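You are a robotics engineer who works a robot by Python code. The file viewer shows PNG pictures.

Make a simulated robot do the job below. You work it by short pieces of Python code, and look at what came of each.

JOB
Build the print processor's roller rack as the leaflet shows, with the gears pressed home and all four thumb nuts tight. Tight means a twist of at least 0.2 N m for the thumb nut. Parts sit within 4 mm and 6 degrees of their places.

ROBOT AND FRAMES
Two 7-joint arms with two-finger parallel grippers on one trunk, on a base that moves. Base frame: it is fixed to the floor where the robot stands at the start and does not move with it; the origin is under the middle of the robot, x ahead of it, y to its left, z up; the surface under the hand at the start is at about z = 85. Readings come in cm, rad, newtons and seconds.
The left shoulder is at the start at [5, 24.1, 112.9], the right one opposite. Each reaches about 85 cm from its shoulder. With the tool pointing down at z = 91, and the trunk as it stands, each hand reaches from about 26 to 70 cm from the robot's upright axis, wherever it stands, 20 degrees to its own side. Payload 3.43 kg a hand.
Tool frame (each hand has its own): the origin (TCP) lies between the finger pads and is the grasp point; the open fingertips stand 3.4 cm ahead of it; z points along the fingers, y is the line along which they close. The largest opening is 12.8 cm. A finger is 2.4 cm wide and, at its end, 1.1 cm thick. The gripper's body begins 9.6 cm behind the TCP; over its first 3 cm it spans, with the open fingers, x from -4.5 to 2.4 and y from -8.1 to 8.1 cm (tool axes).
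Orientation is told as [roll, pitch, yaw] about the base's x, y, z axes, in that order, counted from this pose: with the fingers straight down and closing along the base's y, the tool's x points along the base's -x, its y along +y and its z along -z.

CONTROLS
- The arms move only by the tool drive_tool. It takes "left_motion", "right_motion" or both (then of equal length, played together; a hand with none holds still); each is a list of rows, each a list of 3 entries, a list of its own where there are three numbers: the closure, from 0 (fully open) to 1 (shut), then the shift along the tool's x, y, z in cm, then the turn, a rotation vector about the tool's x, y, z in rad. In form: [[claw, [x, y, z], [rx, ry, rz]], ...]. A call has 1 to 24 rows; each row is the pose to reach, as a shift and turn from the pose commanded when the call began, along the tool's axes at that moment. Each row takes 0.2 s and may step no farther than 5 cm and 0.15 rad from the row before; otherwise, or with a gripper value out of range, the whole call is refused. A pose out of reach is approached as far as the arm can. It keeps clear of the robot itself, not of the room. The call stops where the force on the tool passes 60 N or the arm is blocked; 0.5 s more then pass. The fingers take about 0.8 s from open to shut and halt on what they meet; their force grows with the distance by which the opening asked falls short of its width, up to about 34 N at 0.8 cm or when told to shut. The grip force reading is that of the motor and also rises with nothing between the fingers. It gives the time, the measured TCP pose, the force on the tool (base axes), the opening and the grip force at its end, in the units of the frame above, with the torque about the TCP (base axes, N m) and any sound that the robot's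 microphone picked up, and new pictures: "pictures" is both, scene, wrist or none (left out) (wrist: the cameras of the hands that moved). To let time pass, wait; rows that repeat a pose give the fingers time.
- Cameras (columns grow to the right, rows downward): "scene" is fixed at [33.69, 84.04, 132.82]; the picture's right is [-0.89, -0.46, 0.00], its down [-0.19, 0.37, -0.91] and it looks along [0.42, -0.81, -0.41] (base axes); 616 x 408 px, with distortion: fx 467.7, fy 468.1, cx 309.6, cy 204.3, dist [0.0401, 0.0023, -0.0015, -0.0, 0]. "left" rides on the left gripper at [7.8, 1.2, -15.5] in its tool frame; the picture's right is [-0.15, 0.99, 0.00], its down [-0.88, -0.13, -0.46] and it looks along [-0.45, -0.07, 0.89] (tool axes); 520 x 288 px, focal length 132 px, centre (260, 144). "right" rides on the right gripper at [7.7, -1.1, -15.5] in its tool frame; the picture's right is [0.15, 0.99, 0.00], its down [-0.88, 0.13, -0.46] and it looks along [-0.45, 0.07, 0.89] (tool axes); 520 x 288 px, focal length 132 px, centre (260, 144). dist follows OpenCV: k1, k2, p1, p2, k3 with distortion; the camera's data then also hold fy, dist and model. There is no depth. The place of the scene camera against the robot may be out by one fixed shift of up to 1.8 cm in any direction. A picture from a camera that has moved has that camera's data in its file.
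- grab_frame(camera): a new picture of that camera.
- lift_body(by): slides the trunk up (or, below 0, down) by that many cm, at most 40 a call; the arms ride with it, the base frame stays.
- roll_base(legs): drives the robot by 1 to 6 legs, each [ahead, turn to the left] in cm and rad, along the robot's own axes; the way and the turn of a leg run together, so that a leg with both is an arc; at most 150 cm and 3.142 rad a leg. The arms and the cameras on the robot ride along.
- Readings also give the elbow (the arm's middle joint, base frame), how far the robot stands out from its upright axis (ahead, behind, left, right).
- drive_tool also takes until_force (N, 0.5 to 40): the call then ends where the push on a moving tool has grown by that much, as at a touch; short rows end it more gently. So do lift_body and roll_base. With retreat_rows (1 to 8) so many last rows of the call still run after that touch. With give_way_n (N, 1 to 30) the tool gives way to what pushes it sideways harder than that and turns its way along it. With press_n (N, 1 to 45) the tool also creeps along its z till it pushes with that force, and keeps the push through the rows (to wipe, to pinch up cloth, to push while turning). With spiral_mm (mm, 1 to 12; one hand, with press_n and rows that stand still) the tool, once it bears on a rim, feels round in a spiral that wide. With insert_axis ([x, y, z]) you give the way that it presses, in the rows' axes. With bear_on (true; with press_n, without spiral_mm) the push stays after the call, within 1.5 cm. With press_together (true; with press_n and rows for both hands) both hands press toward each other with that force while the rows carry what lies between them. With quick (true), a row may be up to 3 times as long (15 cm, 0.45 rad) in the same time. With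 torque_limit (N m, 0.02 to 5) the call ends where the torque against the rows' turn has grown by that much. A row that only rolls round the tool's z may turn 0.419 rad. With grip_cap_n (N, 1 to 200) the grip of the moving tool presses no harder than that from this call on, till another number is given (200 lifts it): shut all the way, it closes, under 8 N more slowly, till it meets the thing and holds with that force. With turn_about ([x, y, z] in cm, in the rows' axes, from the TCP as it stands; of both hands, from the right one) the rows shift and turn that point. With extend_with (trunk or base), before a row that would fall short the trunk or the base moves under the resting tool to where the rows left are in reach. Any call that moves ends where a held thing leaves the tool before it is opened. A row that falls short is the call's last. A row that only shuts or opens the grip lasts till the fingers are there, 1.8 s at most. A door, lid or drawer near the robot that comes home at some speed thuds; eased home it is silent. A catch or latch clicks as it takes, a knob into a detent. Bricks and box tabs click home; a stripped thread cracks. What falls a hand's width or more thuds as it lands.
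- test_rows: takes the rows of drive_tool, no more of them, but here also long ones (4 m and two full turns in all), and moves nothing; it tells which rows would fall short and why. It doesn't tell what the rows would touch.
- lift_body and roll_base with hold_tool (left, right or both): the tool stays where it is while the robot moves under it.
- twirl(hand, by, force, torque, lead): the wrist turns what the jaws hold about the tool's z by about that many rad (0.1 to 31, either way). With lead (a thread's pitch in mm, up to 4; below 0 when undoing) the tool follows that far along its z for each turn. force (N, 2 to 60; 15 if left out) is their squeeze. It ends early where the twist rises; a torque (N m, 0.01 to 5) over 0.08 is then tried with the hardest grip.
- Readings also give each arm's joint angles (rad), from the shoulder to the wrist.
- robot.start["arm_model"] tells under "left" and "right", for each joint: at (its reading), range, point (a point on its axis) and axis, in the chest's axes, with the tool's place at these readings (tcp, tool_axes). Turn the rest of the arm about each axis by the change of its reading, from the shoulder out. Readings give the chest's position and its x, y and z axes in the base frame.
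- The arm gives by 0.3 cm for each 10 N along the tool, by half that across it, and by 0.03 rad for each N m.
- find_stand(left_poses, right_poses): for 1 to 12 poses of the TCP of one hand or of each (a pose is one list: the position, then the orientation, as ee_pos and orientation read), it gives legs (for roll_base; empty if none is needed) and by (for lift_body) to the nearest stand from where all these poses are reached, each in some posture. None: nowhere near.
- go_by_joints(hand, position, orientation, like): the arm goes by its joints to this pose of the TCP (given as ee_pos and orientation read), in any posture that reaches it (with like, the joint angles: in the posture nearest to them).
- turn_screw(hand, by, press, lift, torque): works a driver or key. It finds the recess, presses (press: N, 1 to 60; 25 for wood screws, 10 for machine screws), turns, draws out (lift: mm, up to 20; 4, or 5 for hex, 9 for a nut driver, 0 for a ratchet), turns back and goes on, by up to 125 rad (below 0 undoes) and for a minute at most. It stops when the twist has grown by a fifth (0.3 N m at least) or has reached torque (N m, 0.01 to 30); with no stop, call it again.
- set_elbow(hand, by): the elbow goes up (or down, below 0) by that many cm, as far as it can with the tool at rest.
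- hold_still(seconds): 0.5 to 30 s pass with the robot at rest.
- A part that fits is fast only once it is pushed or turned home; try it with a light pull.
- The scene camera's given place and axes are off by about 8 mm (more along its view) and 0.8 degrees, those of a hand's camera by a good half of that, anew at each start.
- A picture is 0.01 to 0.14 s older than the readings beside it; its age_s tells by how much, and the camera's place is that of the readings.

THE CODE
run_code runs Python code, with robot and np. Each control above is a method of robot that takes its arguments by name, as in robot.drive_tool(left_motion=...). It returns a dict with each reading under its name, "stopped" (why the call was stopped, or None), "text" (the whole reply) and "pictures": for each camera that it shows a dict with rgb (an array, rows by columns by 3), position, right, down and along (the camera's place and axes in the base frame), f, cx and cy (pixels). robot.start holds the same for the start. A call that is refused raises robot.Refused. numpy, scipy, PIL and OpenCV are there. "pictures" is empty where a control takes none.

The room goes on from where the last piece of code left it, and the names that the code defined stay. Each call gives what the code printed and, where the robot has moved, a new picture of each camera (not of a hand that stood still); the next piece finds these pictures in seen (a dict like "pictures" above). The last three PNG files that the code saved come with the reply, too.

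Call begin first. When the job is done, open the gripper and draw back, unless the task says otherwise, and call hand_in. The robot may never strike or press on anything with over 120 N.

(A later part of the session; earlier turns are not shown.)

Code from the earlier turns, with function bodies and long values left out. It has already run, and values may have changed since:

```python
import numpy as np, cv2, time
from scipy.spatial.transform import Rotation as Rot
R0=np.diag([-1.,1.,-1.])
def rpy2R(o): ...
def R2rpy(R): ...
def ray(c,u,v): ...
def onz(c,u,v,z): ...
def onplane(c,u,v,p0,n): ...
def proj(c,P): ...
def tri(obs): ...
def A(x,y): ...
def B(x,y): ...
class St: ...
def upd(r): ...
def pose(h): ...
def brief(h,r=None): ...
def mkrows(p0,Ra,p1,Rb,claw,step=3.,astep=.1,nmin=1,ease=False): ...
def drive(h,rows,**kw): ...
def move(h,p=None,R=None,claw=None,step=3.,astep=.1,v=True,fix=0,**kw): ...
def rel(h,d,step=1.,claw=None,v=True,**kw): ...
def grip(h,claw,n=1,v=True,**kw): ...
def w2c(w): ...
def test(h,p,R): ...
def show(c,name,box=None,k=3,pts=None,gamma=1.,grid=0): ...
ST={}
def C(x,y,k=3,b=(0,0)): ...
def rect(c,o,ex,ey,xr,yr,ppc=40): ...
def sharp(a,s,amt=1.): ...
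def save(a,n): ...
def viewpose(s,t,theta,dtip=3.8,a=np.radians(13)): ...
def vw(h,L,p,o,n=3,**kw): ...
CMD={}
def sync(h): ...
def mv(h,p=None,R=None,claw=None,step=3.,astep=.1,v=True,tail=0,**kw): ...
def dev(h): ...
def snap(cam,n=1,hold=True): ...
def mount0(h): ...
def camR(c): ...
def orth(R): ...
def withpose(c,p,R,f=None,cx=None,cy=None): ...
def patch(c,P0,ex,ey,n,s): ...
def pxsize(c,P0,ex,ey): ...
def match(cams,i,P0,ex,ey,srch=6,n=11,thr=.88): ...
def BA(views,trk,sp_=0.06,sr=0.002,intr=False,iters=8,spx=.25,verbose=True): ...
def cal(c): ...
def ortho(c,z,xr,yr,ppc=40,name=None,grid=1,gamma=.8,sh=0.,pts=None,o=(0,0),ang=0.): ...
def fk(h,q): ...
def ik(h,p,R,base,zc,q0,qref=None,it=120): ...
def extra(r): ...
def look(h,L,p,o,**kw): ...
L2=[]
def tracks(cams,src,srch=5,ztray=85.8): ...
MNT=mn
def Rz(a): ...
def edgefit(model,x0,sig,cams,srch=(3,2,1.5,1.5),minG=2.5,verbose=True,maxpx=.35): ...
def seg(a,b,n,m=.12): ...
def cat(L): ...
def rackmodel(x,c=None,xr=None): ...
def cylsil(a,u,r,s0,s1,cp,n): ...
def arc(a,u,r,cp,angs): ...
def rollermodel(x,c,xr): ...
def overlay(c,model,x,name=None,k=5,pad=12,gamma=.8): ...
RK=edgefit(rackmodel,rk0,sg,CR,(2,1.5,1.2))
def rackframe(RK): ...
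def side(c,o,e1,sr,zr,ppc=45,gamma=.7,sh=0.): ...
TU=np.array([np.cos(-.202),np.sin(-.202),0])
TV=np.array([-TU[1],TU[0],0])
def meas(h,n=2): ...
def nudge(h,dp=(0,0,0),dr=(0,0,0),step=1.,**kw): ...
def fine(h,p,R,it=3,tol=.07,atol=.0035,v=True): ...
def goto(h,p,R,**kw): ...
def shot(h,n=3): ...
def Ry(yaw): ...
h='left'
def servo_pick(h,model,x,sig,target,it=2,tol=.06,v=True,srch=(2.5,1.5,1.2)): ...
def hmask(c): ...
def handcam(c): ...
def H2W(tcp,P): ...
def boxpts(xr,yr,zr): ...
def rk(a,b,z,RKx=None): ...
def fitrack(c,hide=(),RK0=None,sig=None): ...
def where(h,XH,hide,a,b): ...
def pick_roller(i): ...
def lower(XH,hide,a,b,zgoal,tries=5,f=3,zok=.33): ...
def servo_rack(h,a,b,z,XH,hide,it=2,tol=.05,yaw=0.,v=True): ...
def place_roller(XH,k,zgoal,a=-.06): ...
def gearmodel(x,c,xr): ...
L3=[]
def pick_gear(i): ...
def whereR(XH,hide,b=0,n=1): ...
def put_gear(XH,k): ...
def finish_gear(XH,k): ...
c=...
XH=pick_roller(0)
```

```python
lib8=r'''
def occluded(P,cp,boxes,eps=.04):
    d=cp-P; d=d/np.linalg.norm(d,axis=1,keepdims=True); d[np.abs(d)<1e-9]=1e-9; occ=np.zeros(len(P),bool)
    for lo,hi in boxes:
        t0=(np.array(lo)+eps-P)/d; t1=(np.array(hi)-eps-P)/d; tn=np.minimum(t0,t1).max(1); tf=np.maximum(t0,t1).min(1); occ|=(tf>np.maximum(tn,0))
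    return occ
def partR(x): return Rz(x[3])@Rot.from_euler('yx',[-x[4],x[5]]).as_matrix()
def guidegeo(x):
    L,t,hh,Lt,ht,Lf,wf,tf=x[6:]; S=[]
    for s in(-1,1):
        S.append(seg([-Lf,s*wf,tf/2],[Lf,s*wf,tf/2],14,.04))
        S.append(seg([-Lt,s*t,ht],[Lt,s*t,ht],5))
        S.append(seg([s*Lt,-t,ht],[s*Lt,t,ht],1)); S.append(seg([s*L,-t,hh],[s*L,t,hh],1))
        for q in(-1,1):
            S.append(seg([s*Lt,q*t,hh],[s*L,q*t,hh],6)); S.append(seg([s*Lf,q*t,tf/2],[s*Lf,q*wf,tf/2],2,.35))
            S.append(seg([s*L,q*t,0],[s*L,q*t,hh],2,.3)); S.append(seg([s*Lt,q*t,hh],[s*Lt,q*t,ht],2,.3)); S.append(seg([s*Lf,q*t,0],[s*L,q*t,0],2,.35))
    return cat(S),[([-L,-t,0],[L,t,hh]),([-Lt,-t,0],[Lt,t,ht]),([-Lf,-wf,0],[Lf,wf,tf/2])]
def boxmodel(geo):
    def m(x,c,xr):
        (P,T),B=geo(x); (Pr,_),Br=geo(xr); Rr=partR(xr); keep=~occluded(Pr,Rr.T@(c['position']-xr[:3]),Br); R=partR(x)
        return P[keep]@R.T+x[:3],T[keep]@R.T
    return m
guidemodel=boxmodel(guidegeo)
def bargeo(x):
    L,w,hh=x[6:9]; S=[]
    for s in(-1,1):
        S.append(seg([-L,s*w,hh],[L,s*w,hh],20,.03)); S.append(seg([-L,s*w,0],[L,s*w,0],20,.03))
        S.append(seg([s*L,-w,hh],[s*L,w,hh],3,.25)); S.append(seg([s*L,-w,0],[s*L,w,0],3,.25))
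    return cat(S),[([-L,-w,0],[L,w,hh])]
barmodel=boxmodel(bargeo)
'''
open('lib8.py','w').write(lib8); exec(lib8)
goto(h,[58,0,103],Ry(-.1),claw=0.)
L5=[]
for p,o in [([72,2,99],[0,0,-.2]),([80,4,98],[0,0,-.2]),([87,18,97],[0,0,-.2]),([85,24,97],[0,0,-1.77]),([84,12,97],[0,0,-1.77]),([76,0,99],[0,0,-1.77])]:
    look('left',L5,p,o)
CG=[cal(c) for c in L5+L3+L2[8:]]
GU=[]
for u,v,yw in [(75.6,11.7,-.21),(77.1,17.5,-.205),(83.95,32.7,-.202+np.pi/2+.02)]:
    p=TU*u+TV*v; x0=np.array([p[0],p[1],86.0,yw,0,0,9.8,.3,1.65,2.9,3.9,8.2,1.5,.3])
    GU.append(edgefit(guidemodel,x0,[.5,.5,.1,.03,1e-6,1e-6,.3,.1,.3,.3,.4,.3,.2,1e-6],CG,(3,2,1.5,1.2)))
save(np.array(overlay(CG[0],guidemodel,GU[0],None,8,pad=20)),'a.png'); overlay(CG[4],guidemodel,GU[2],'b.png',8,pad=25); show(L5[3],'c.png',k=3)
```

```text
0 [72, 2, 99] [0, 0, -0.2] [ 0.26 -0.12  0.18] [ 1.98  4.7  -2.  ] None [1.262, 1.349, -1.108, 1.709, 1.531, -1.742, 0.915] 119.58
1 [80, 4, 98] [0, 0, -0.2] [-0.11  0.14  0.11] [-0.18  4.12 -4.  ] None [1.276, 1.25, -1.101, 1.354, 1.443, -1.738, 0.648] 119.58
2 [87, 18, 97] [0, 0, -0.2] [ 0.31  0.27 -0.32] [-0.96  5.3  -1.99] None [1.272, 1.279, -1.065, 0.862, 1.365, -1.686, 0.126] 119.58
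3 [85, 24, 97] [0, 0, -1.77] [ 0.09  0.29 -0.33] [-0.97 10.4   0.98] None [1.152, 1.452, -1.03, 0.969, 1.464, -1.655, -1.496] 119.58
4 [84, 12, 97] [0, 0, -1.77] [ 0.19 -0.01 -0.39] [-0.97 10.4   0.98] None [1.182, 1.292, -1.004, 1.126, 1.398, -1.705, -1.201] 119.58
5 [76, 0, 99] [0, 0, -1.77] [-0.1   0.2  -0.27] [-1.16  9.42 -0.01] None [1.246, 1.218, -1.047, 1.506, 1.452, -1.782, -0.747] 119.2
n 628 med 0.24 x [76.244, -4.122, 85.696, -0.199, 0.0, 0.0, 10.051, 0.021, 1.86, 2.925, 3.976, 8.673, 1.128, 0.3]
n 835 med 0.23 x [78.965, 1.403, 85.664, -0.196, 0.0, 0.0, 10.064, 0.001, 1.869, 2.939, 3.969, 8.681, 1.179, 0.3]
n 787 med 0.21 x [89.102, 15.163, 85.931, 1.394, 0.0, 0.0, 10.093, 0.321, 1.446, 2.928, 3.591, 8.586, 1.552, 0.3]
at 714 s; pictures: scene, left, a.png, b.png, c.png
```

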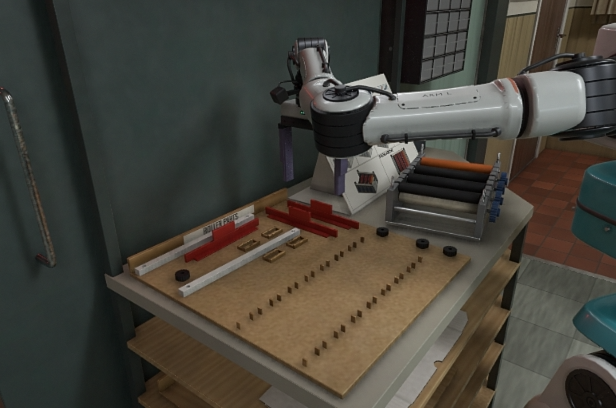

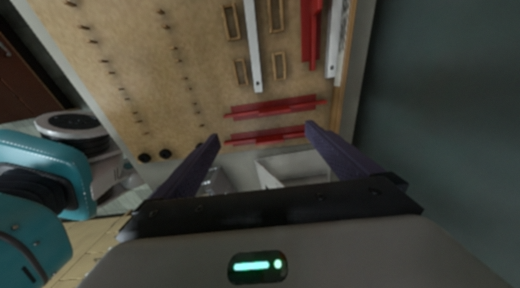

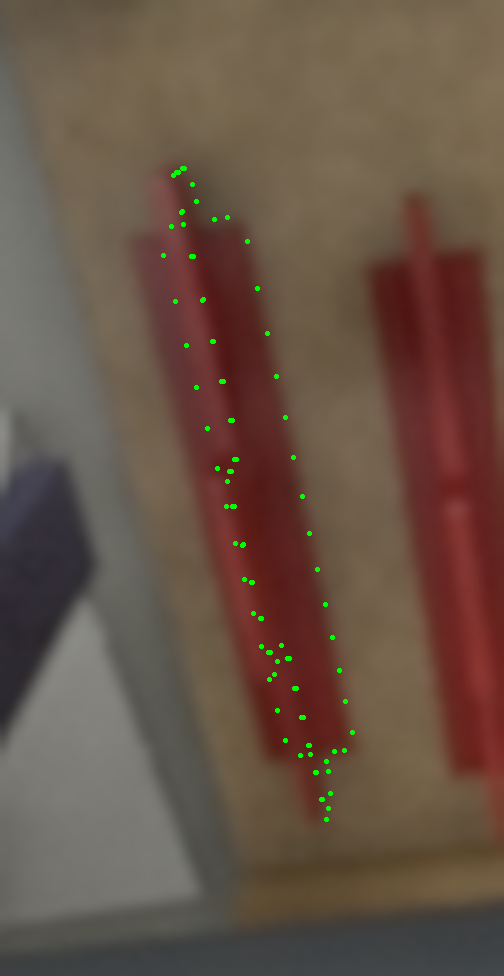

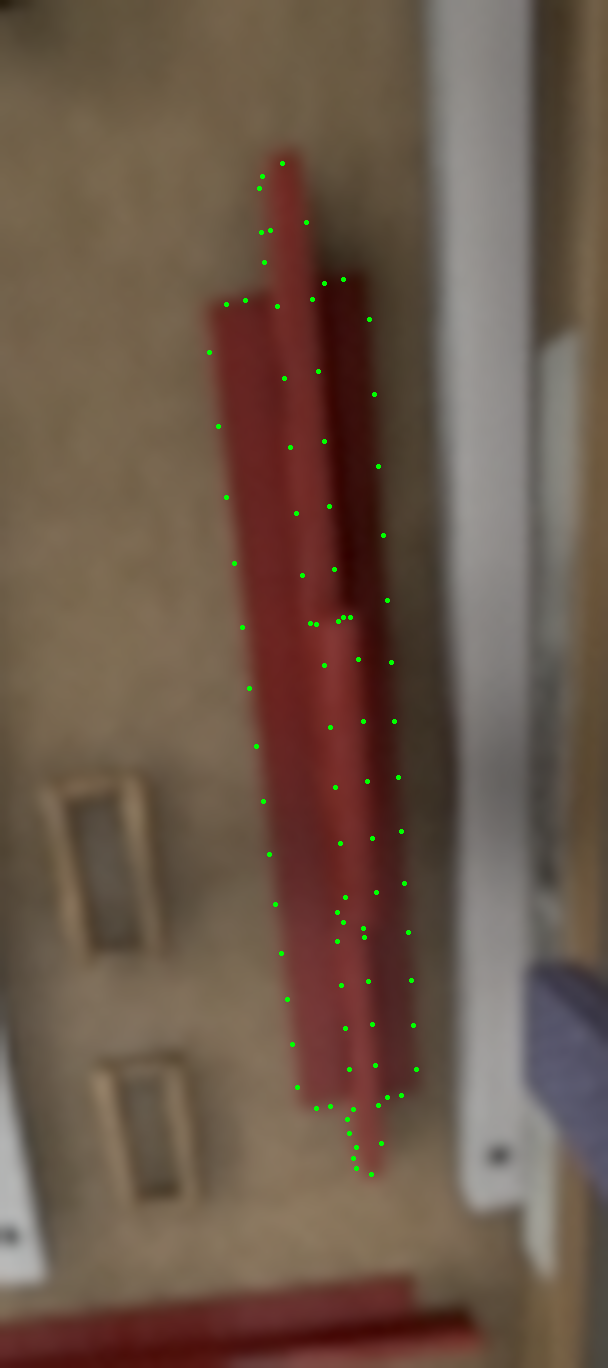

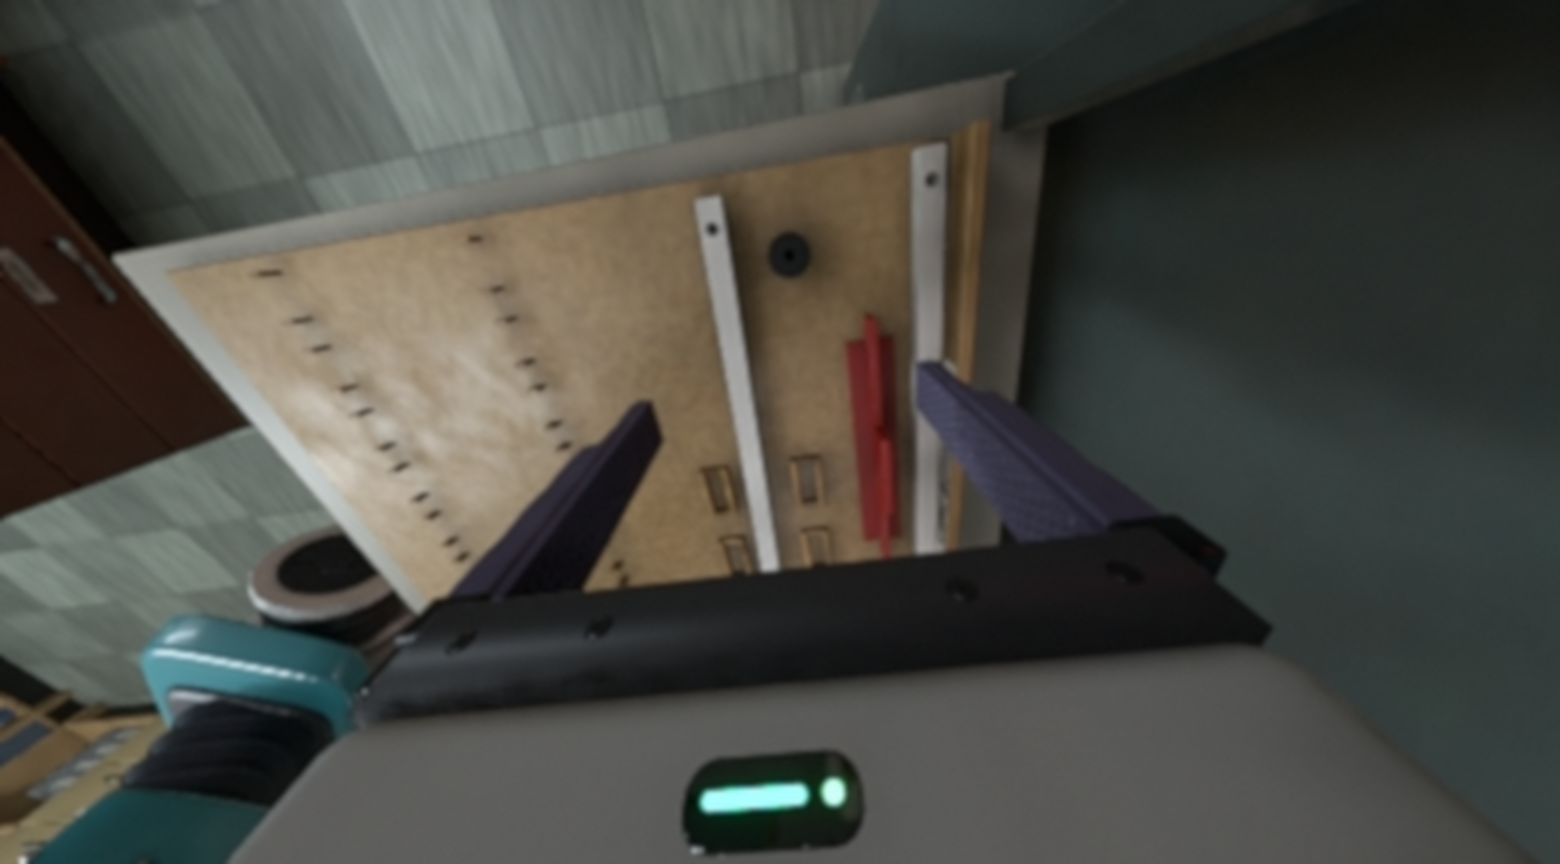

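```python
shape=GU[2][6:].copy()
for i,(u,v,yw) in enumerate([(75.5,11.45,-.2),(77.1,17.3,-.197)]):
    p=TU*u+TV*v; x0=np.array([p[0],p[1],85.93,yw,0,0,*shape])
    GU[i]=edgefit(guidemodel,x0,[.5,.5,.02,.03]+[1e-6]*10,CG,(2.5,2,1.5,1.2)); print(GU[i][:3]@TU,GU[i][:3]@TV)
BAR=[]
for u,v,yw in [(75.0,35.4,-.202+np.pi/2-.022),(87.3,35.6,-.202+np.pi/2+.01)]:
    p=TU*u+TV*v; x0=np.array([p[0],p[1],85.93,yw,0,0,15,.75,1.1])
    BAR.append(edgefit(barmodel,x0,[.5,.5,.02,.03,1e-6,1e-6,.3,.2,.3],CG,(3,2,1.5,1.2))); print(BAR[-1][:3]@TU,BAR[-1][:3]@TV)
save(np.hstack([np.array(overlay(CG[0],guidemodel,GU[i],None,8,pad=20).resize((500,1000))) for i in(0,1)]),'a.png')
save(np.vstack([ortho(CG[3],87.0,(82,96),(16,56),38,None,1,ang=-.202),ortho(CG[2],87.0,(82,96),(16,56),38,None,1,ang=-.202)]),'b.png')
save(np.vstack([ortho(CG[3],85.65,(82,96),(16,56),38,None,1,ang=-.202),side(cal(L3[2]),TU*88.7,-TV,(-54,-14),(84,94),38)]),'c.png')
```

```text
n 341 med 0.25 x [76.278, -3.938, 85.928, -0.2, 0.0, 0.0, 10.093, 0.321, 1.446, 2.928, 3.591, 8.586, 1.552, 0.3]
75.51753451182724 11.445357759292431
n 727 med 0.24 x [78.902, 1.102, 85.909, -0.202, 0.0, 0.0, 10.093, 0.321, 1.446, 2.928, 3.591, 8.586, 1.552, 0.3]
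77.07642824949887 16.90958926883587
n 802 med 0.21 x [80.705, 19.699, 85.999, 1.338, 0.0, 0.0, 15.112, 0.761, 0.989]
75.1115511371743 35.490134698491175
n 431 med 0.18 x [93.103, 17.804, 85.941, 1.381, 0.0, 0.0, 15.086, 0.745, 1.091]
87.63804390037683 36.12141481980666
at 714 s; pictures: a.png, b.png, c.png
```

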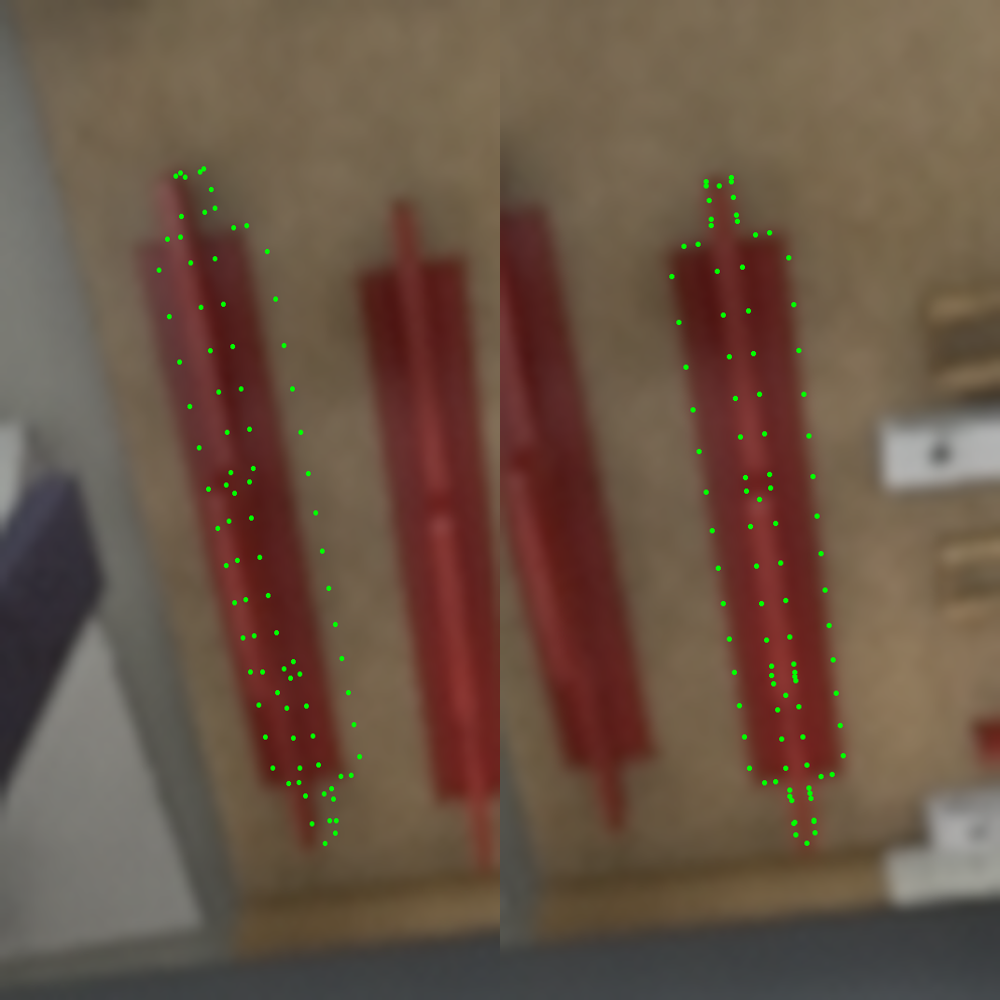

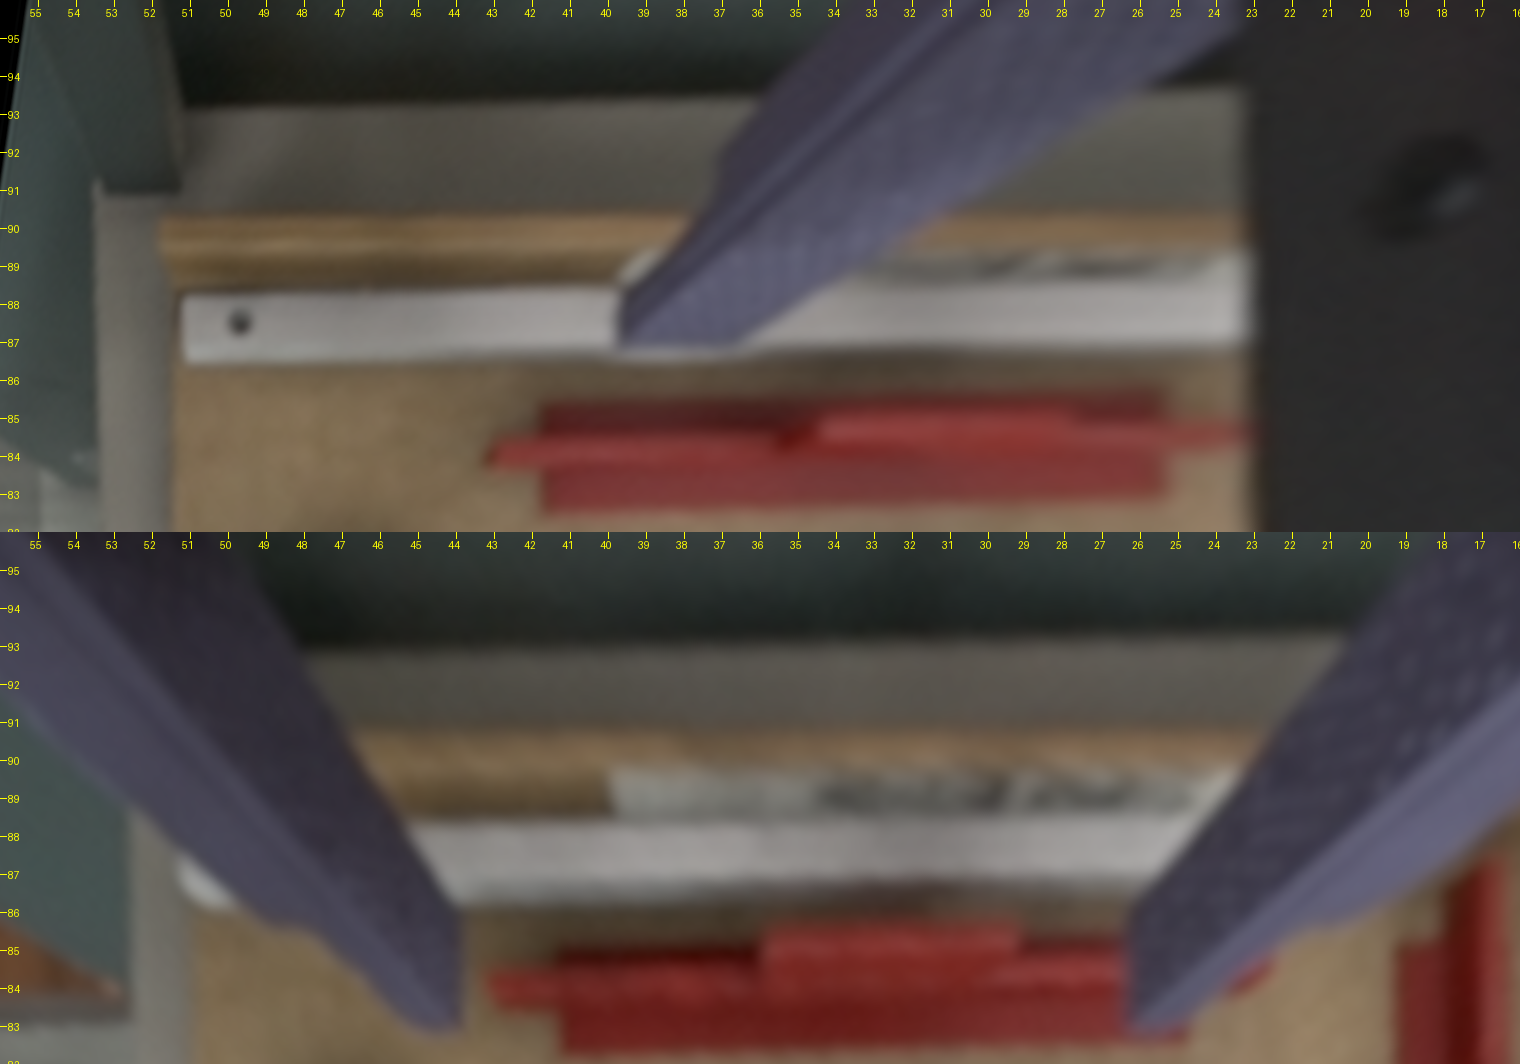

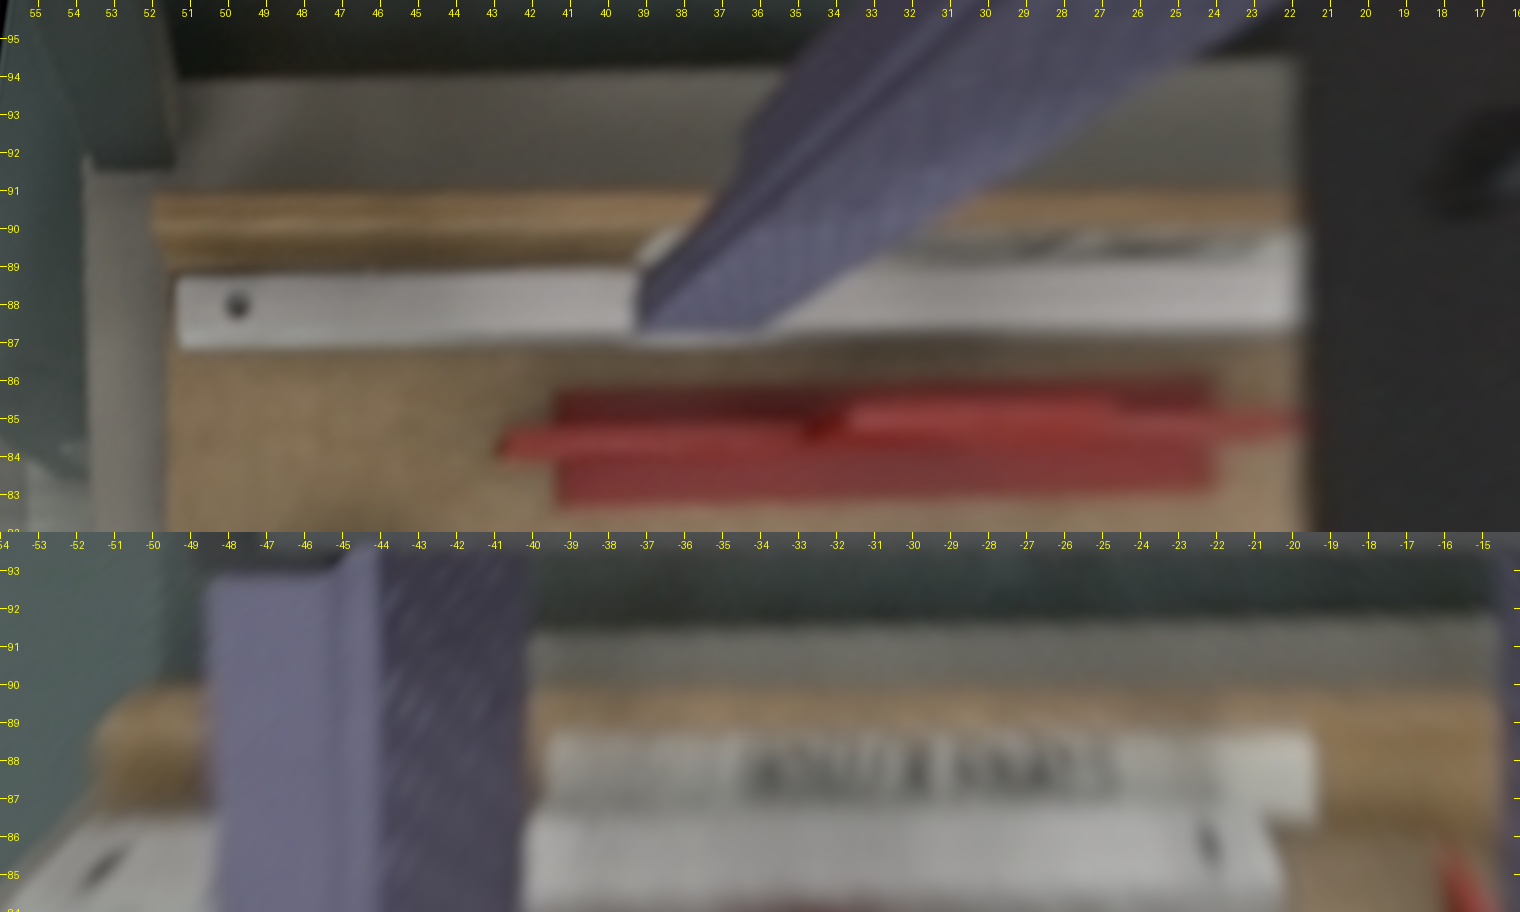

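```python
p=TU*75.5+TV*11.0; x0=np.array([p[0],p[1],85.93,-.2,0,0,*shape])
GU[0]=edgefit(guidemodel,x0,[.5,.5,.02,.03]+[1e-6]*10,CG,(2.5,2,1.5,1.2)); print(GU[0][:3]@TU,GU[0][:3]@TV)
RH=R0.copy()
def Ry(yaw): return Rz(yaw)@RH
def handcam(c):
    t,Rm,f,cx,cy=MNT[c['cam']]; return withpose(c,RH@t,RH@Rm,f,cx,cy)
def H2W(tcp,P): return tcp[0]+np.asarray(P)@(tcp[1]@RH.T).T
SGU=[.25,.25,1e-6,.015]+[1e-6]*10
def pick_guide(x,pitch,via=None):
    global RH
    RH=rpy2R([0,pitch,0]); R=Ry(x[3]); zt=R[:,2]
    # the pads' lower end stays above the flange, centred on the tab
    tgt=lambda q,dz:(np.array([q[0],q[1],87.35+dz])-zt*3.4,Ry(q[3]))
    goto(h,tgt(x,8)[0],R,claw=w2c(2.6))
    goto(h,tgt(x,3.2)[0],R,step=1.2,until_force=6)
    c,xx,dp=servo_pick(h,guidemodel,x,SGU,lambda q:tgt(q,3.2),it=2,tol=.08)
    overlay(cal(c),guidemodel,xx,'a.png',6,pad=30); assert np.abs(dp).max()<.3
    r=nudge(h,(0,0,-3.2),step=.5,until_force=4,v=True); assert not r['stopped']
    r=grip(h,1.,n=2,grip_cap_n=200); assert .3<ST[h+'_gripper_width']<.8
    nudge(h,(0,0,3),step=.6,v=True)
    return guide_in_hand(np.array([*(RH[:,2]*3.4+[0,0,-1.42]),0,0,0,*shape]))
def guide_in_hand(xh0):
    c=shot(h); hc=handcam(c)
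    XH=edgefit(guidemodel,xh0,[.2,.05,.1,.015,.015,.02]+[1e-6]*8,[hc],(2.5,1.5,1.2)); overlay(hc,guidemodel,XH,'b.png',8,pad=25)
    return XH
goto(h,[70,4,101],Ry(-.5))
XH=pick_guide(GU[1],-.25)
```

```text
n 616 med 0.33 x [76.166, -4.48, 85.941, -0.197, 0.0, 0.0, 10.093, 0.321, 1.446, 2.928, 3.591, 8.586, 1.552, 0.3]
75.51571087909899 10.892310386929918
servo 0 fit-x [-0.191, 0.099, 0.0, 0.002] dp [-0.01 -0.11  0.16] dr [ 2.6 -6.7  1.4]
servo 1 fit-x [-0.113, 0.176, 0.0, 0.001] dp [-0.08 -0.02  0.1 ] dr [ 2.6 -6.7  0.1]
servo 2 fit-x [-0.036, -0.02, 0.0, 0.001] dp [ 0.02  0.09 -0.09] dr [-0.  -0.   0.3]
left pos [77.92  1.35 90.67] ori [0.0, -0.25, -0.202] F [-0.2, -0.6, 0.0] T [0.01, -0.02, -0.02] w 2.6 gf 0.1 stop None t 725.6
left pos [77.91  1.35 90.66] ori [0.0, -0.25, -0.202] F [0.0, 0.0, 0.3] T [-0.01, -0.06, -0.03] w 0.5 gf 34.2 stop None t 726.5
left pos [77.91  1.31 93.73] ori [0.0, -0.25, -0.202] F [-0.1, 0.4, -1.1] T [-0.02, 0.0, -0.02] w 0.5 gf 33.4 stop None t 728.0
n 36 med 0.11 x [0.906, 0.011, -4.696, 0.001, -0.004, -0.014, 10.093, 0.321, 1.446, 2.928, 3.591, 8.586, 1.552, 0.3]
at 729 s; pictures: scene, left, a.png, b.png
```

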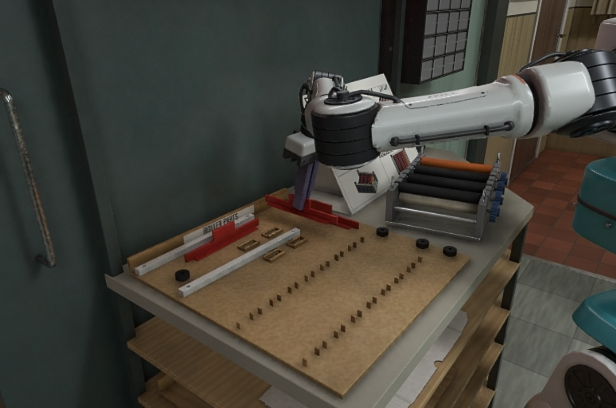

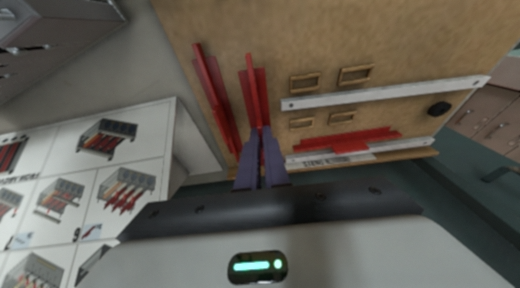

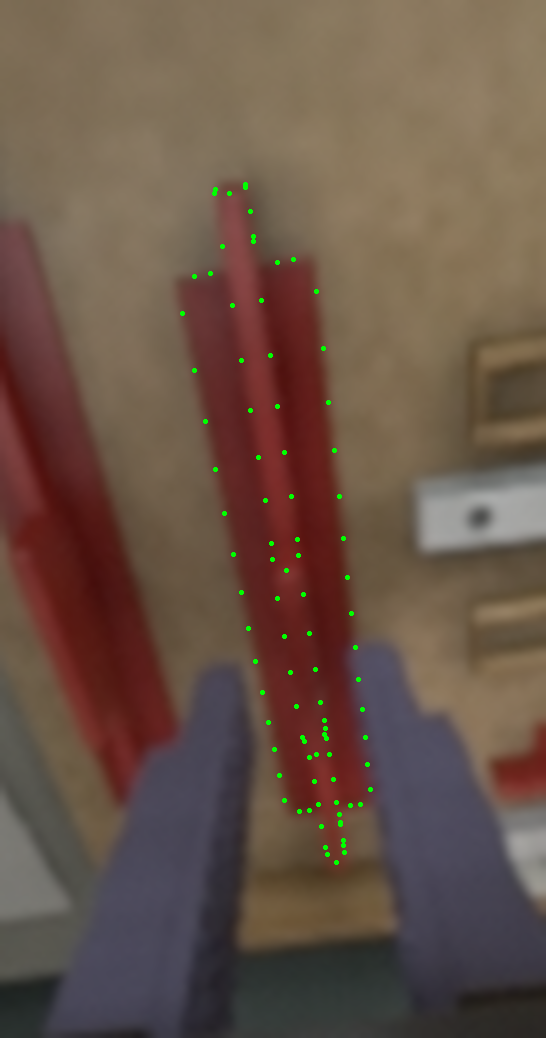

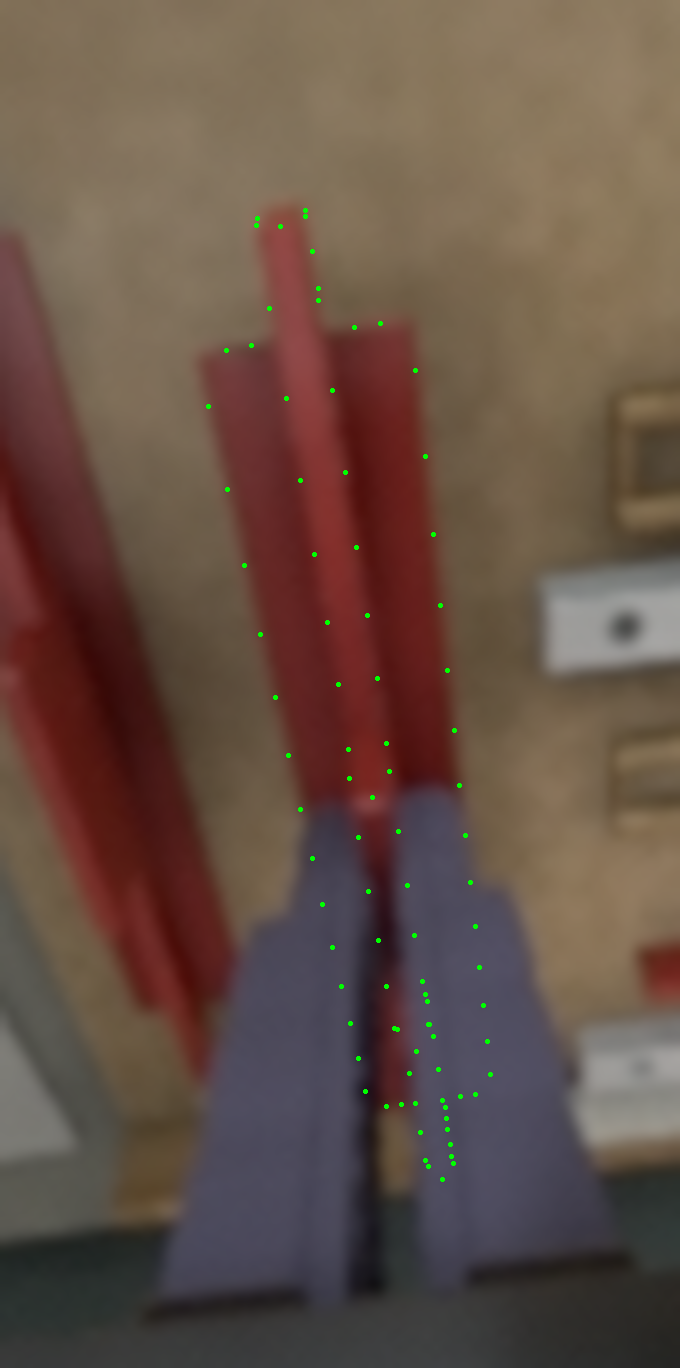

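```python
def over_guide(XH,k):
    b=k*RK[6]; R=Ry(RK[2]-XH[3])
    global HGD
    HGD=[XH[:3]+boxpts((-8.8,8.8),(-1.7,1.7),(0,.4)),XH[:3]+boxpts((-10.4,10.4),(-.5,.5),(0,1.7))]
    T=lambda z: rk(0,b,z)-(R@RH.T)@XH[:3]
    goto(h,[*CMD[h][0][:2],103.6],CMD[h][1],step=2)
    goto(h,[56,3,103.6],Ry(-.1))
    goto(h,T(98.8),R,step=2.5)
    goto(h,T(94.5),R,step=1.)
    c,cc,RKa,dp=servo_rack(h,0,b,94.3,XH,HGD,4,tol=.05)
    overlay(cc,rackmodel,RKa,'a.png',5)
    return b
b=over_guide(XH,-2)
c=shot(h); show(c,'b.png',(200,20,320,200),7,gamma=.7)
```

```text
>> left hand out of reach, approached as far as the arm can: row 8 (row 8: joint 4 at its end (1 is at the shoulder); short by 0.4 cm and 0.0 rad)
left pos [ 56.3    3.38 103.47] ori [-0.001, -0.238, -0.104] F [-0.4, -0.4, -0.3] T [-0.02, 0.03, -0.02] w 0.5 gf 34.1 stop None t 732.4
Traceback (most recent call last):
  File "code54", line 14, in <module>
    b=over_guide(XH,-2)
  File "code54", line 8, in over_guide
    goto(h,[56,3,103.6],Ry(-.1))
    ~~~~^^^^^^^^^^^^^^^^^^^^^^^^
RuntimeError: stopped
at 732 s; pictures: scene, left
```

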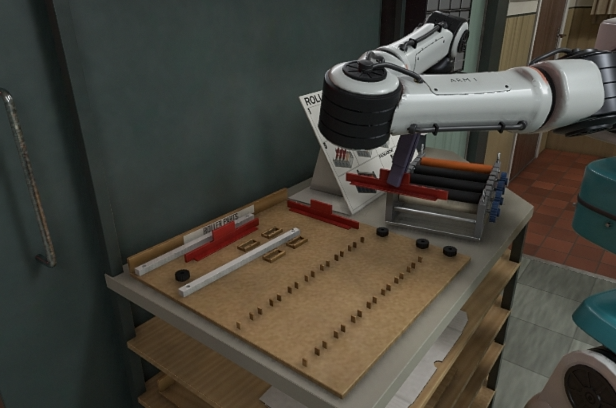

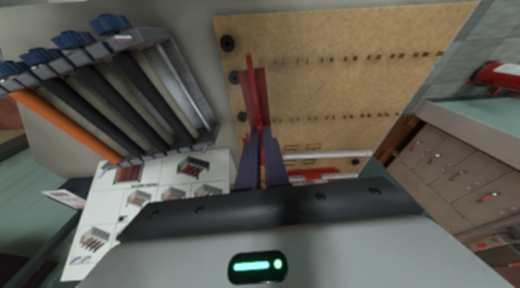

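```python
def over_guide(XH,k):
    b=k*RK[6]; R=Ry(RK[2]-XH[3])
    global HGD
    HGD=[XH[:3]+boxpts((-8.8,8.8),(-1.7,1.7),(0,.4)),XH[:3]+boxpts((-10.4,10.4),(-.5,.5),(0,1.7))]
    T=lambda z: rk(0,b,z)-(R@RH.T)@XH[:3]
    goto(h,[*CMD[h][0][:2],103.6],CMD[h][1],step=2)
    goto(h,[60,-3,103.6],Ry(-.1))
    goto(h,T(98.8),R,step=2.5)
    goto(h,T(94.5),R,step=1.)
    c,cc,RKa,dp=servo_rack(h,0,b,94.3,XH,HGD,4,tol=.05)
    overlay(cc,rackmodel,RKa,'a.png',5)
    return b
b=over_guide(XH,-2)
c=shot(h); show(c,'b.png',(200,20,320,200),7,gamma=.7)
```

```text
servo 0 rack [-0.132, -0.013, 0.002, -0.077] dp [-0.3   0.41 -0.35] dr [3.8 6.1 1. ]
servo 1 rack [0.06, 0.081, 0.0, -0.125] dp [-0.05  0.01 -0.02] dr [-2.   3.   0.5]
at 742 s; pictures: scene, left, a.png, b.png
```

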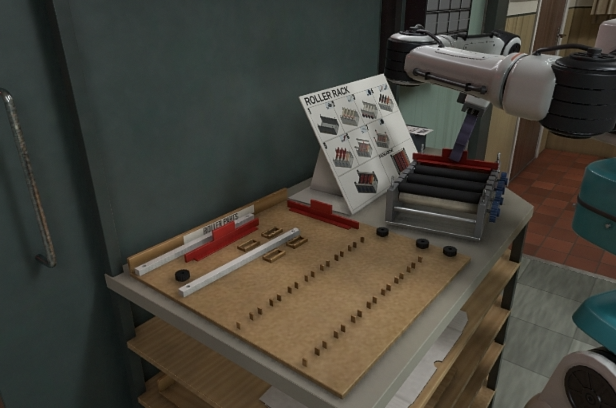

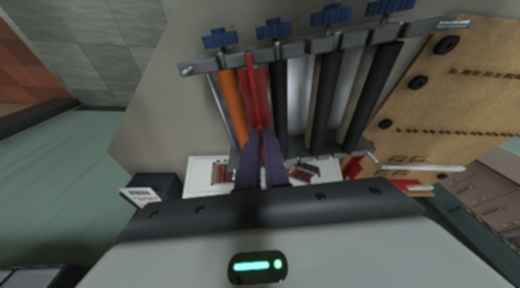

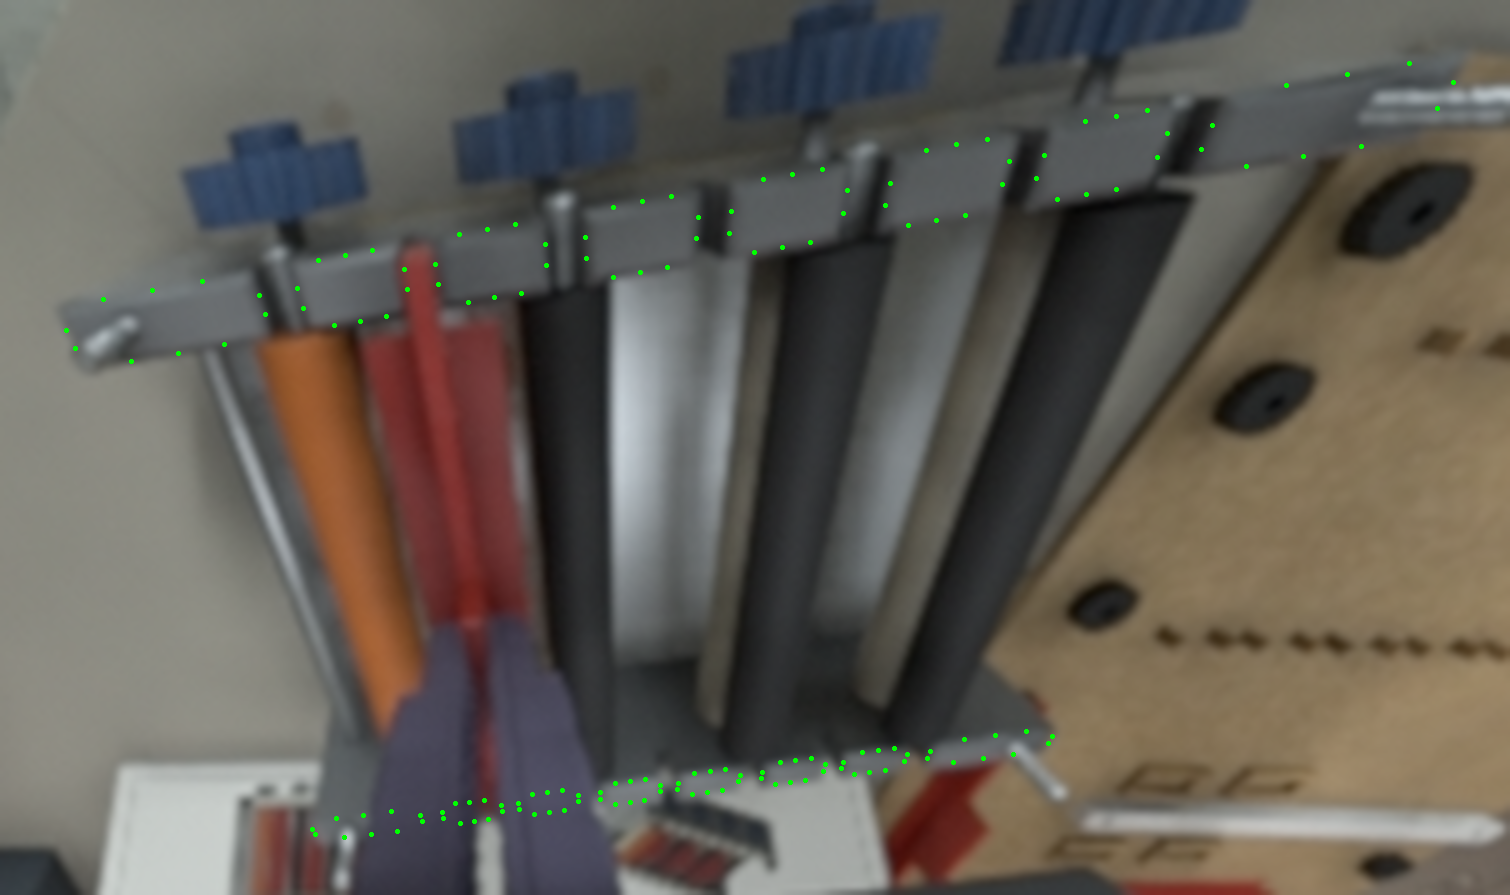

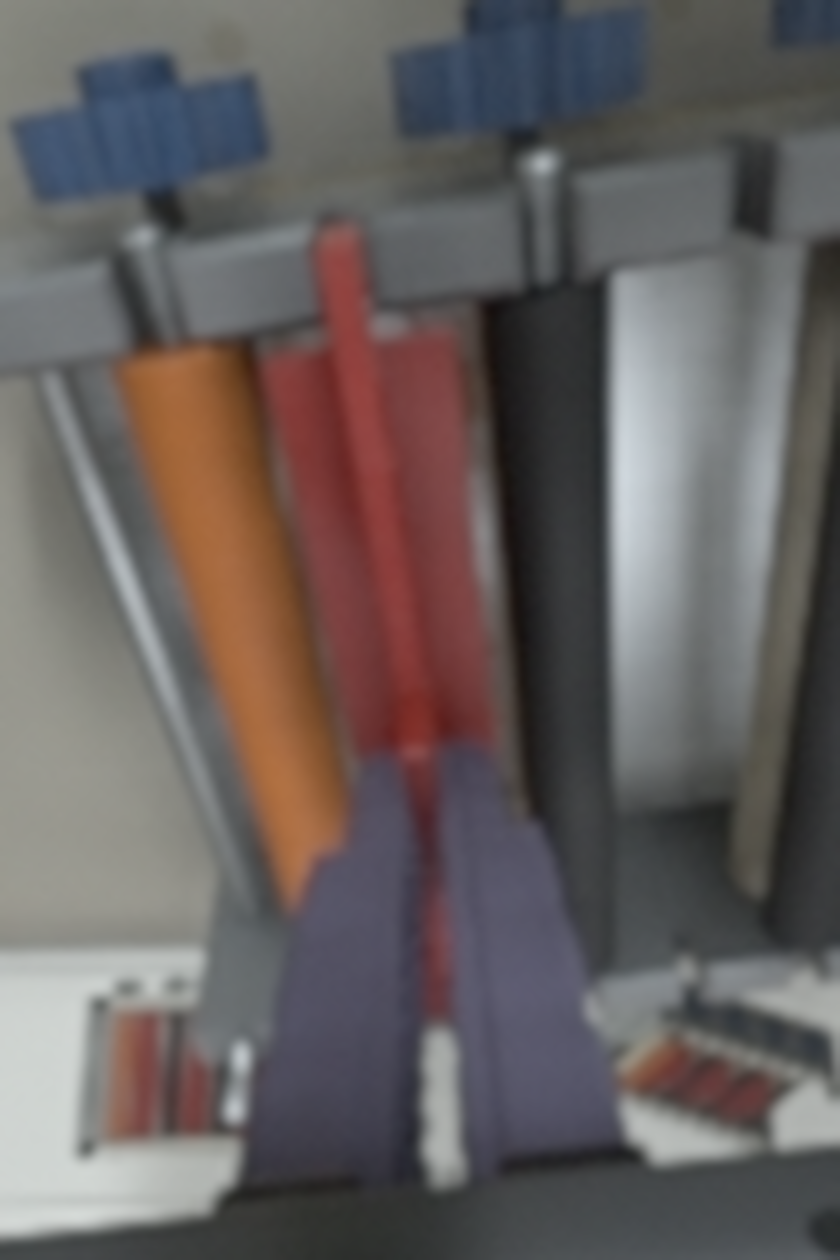

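```python
r=nudge(h,(0,0,-1.1),step=.08,until_force=3,v=True)
c,d=where(h,XH,HGD,0,b)
if d[2]<93.55:
    r=nudge(h,(-d[0]*.5,-d[1]*.5,-1.35),step=.1,until_force=3.5,v=True)
    c,d=where(h,XH,HGD,0,b)
show(c,'b.png',(200,20,320,200),6,gamma=.7); s=snap('scene',6); show(s,'a.png',(380,130,520,250),9,gamma=.7)
```

```text
left pos [ 51.39 -30.14  97.92] ori [0.004, -0.253, 0.012] F [0.4, 0.8, -1.4] T [0.03, -0.01, 0.01] w 0.5 gf 33.5 stop None t 744.7
rack [-0.01, 0.038, -0.0, 0.011] part [ 0.18 -0.03 93.22] dr [-2.9  3.  -0.1] F [0.2, 1.5, -1.0] T [-0.01, 0.04, 0.04]
  >> stopped in row 14 (left hand): the force on the tool changed by as much as was asked; the commanded pose now lies on the row's line, as far along as the tool got
left pos [ 51.3  -30.21  96.67] ori [0.002, -0.253, 0.012] F [-0.5, 0.3, 0.2] T [0.04, -0.01, 0.05] w 0.5 gf 34.1 stop stopped in row 14 (left hand): the force on the tool changed by as much as was asked; the commanded pose now lies on the row's line, as far along as the tool got t 749.0
rack [0.064, 0.014, 0.002, -0.061] part [ 0.02 -0.08 92.04] dr [-2.   3.   2.3] F [-0.3, 0.6, -0.4] T [-0.01, 0.02, 0.04]
at 750 s; pictures: scene, left, b.png, a.png
```

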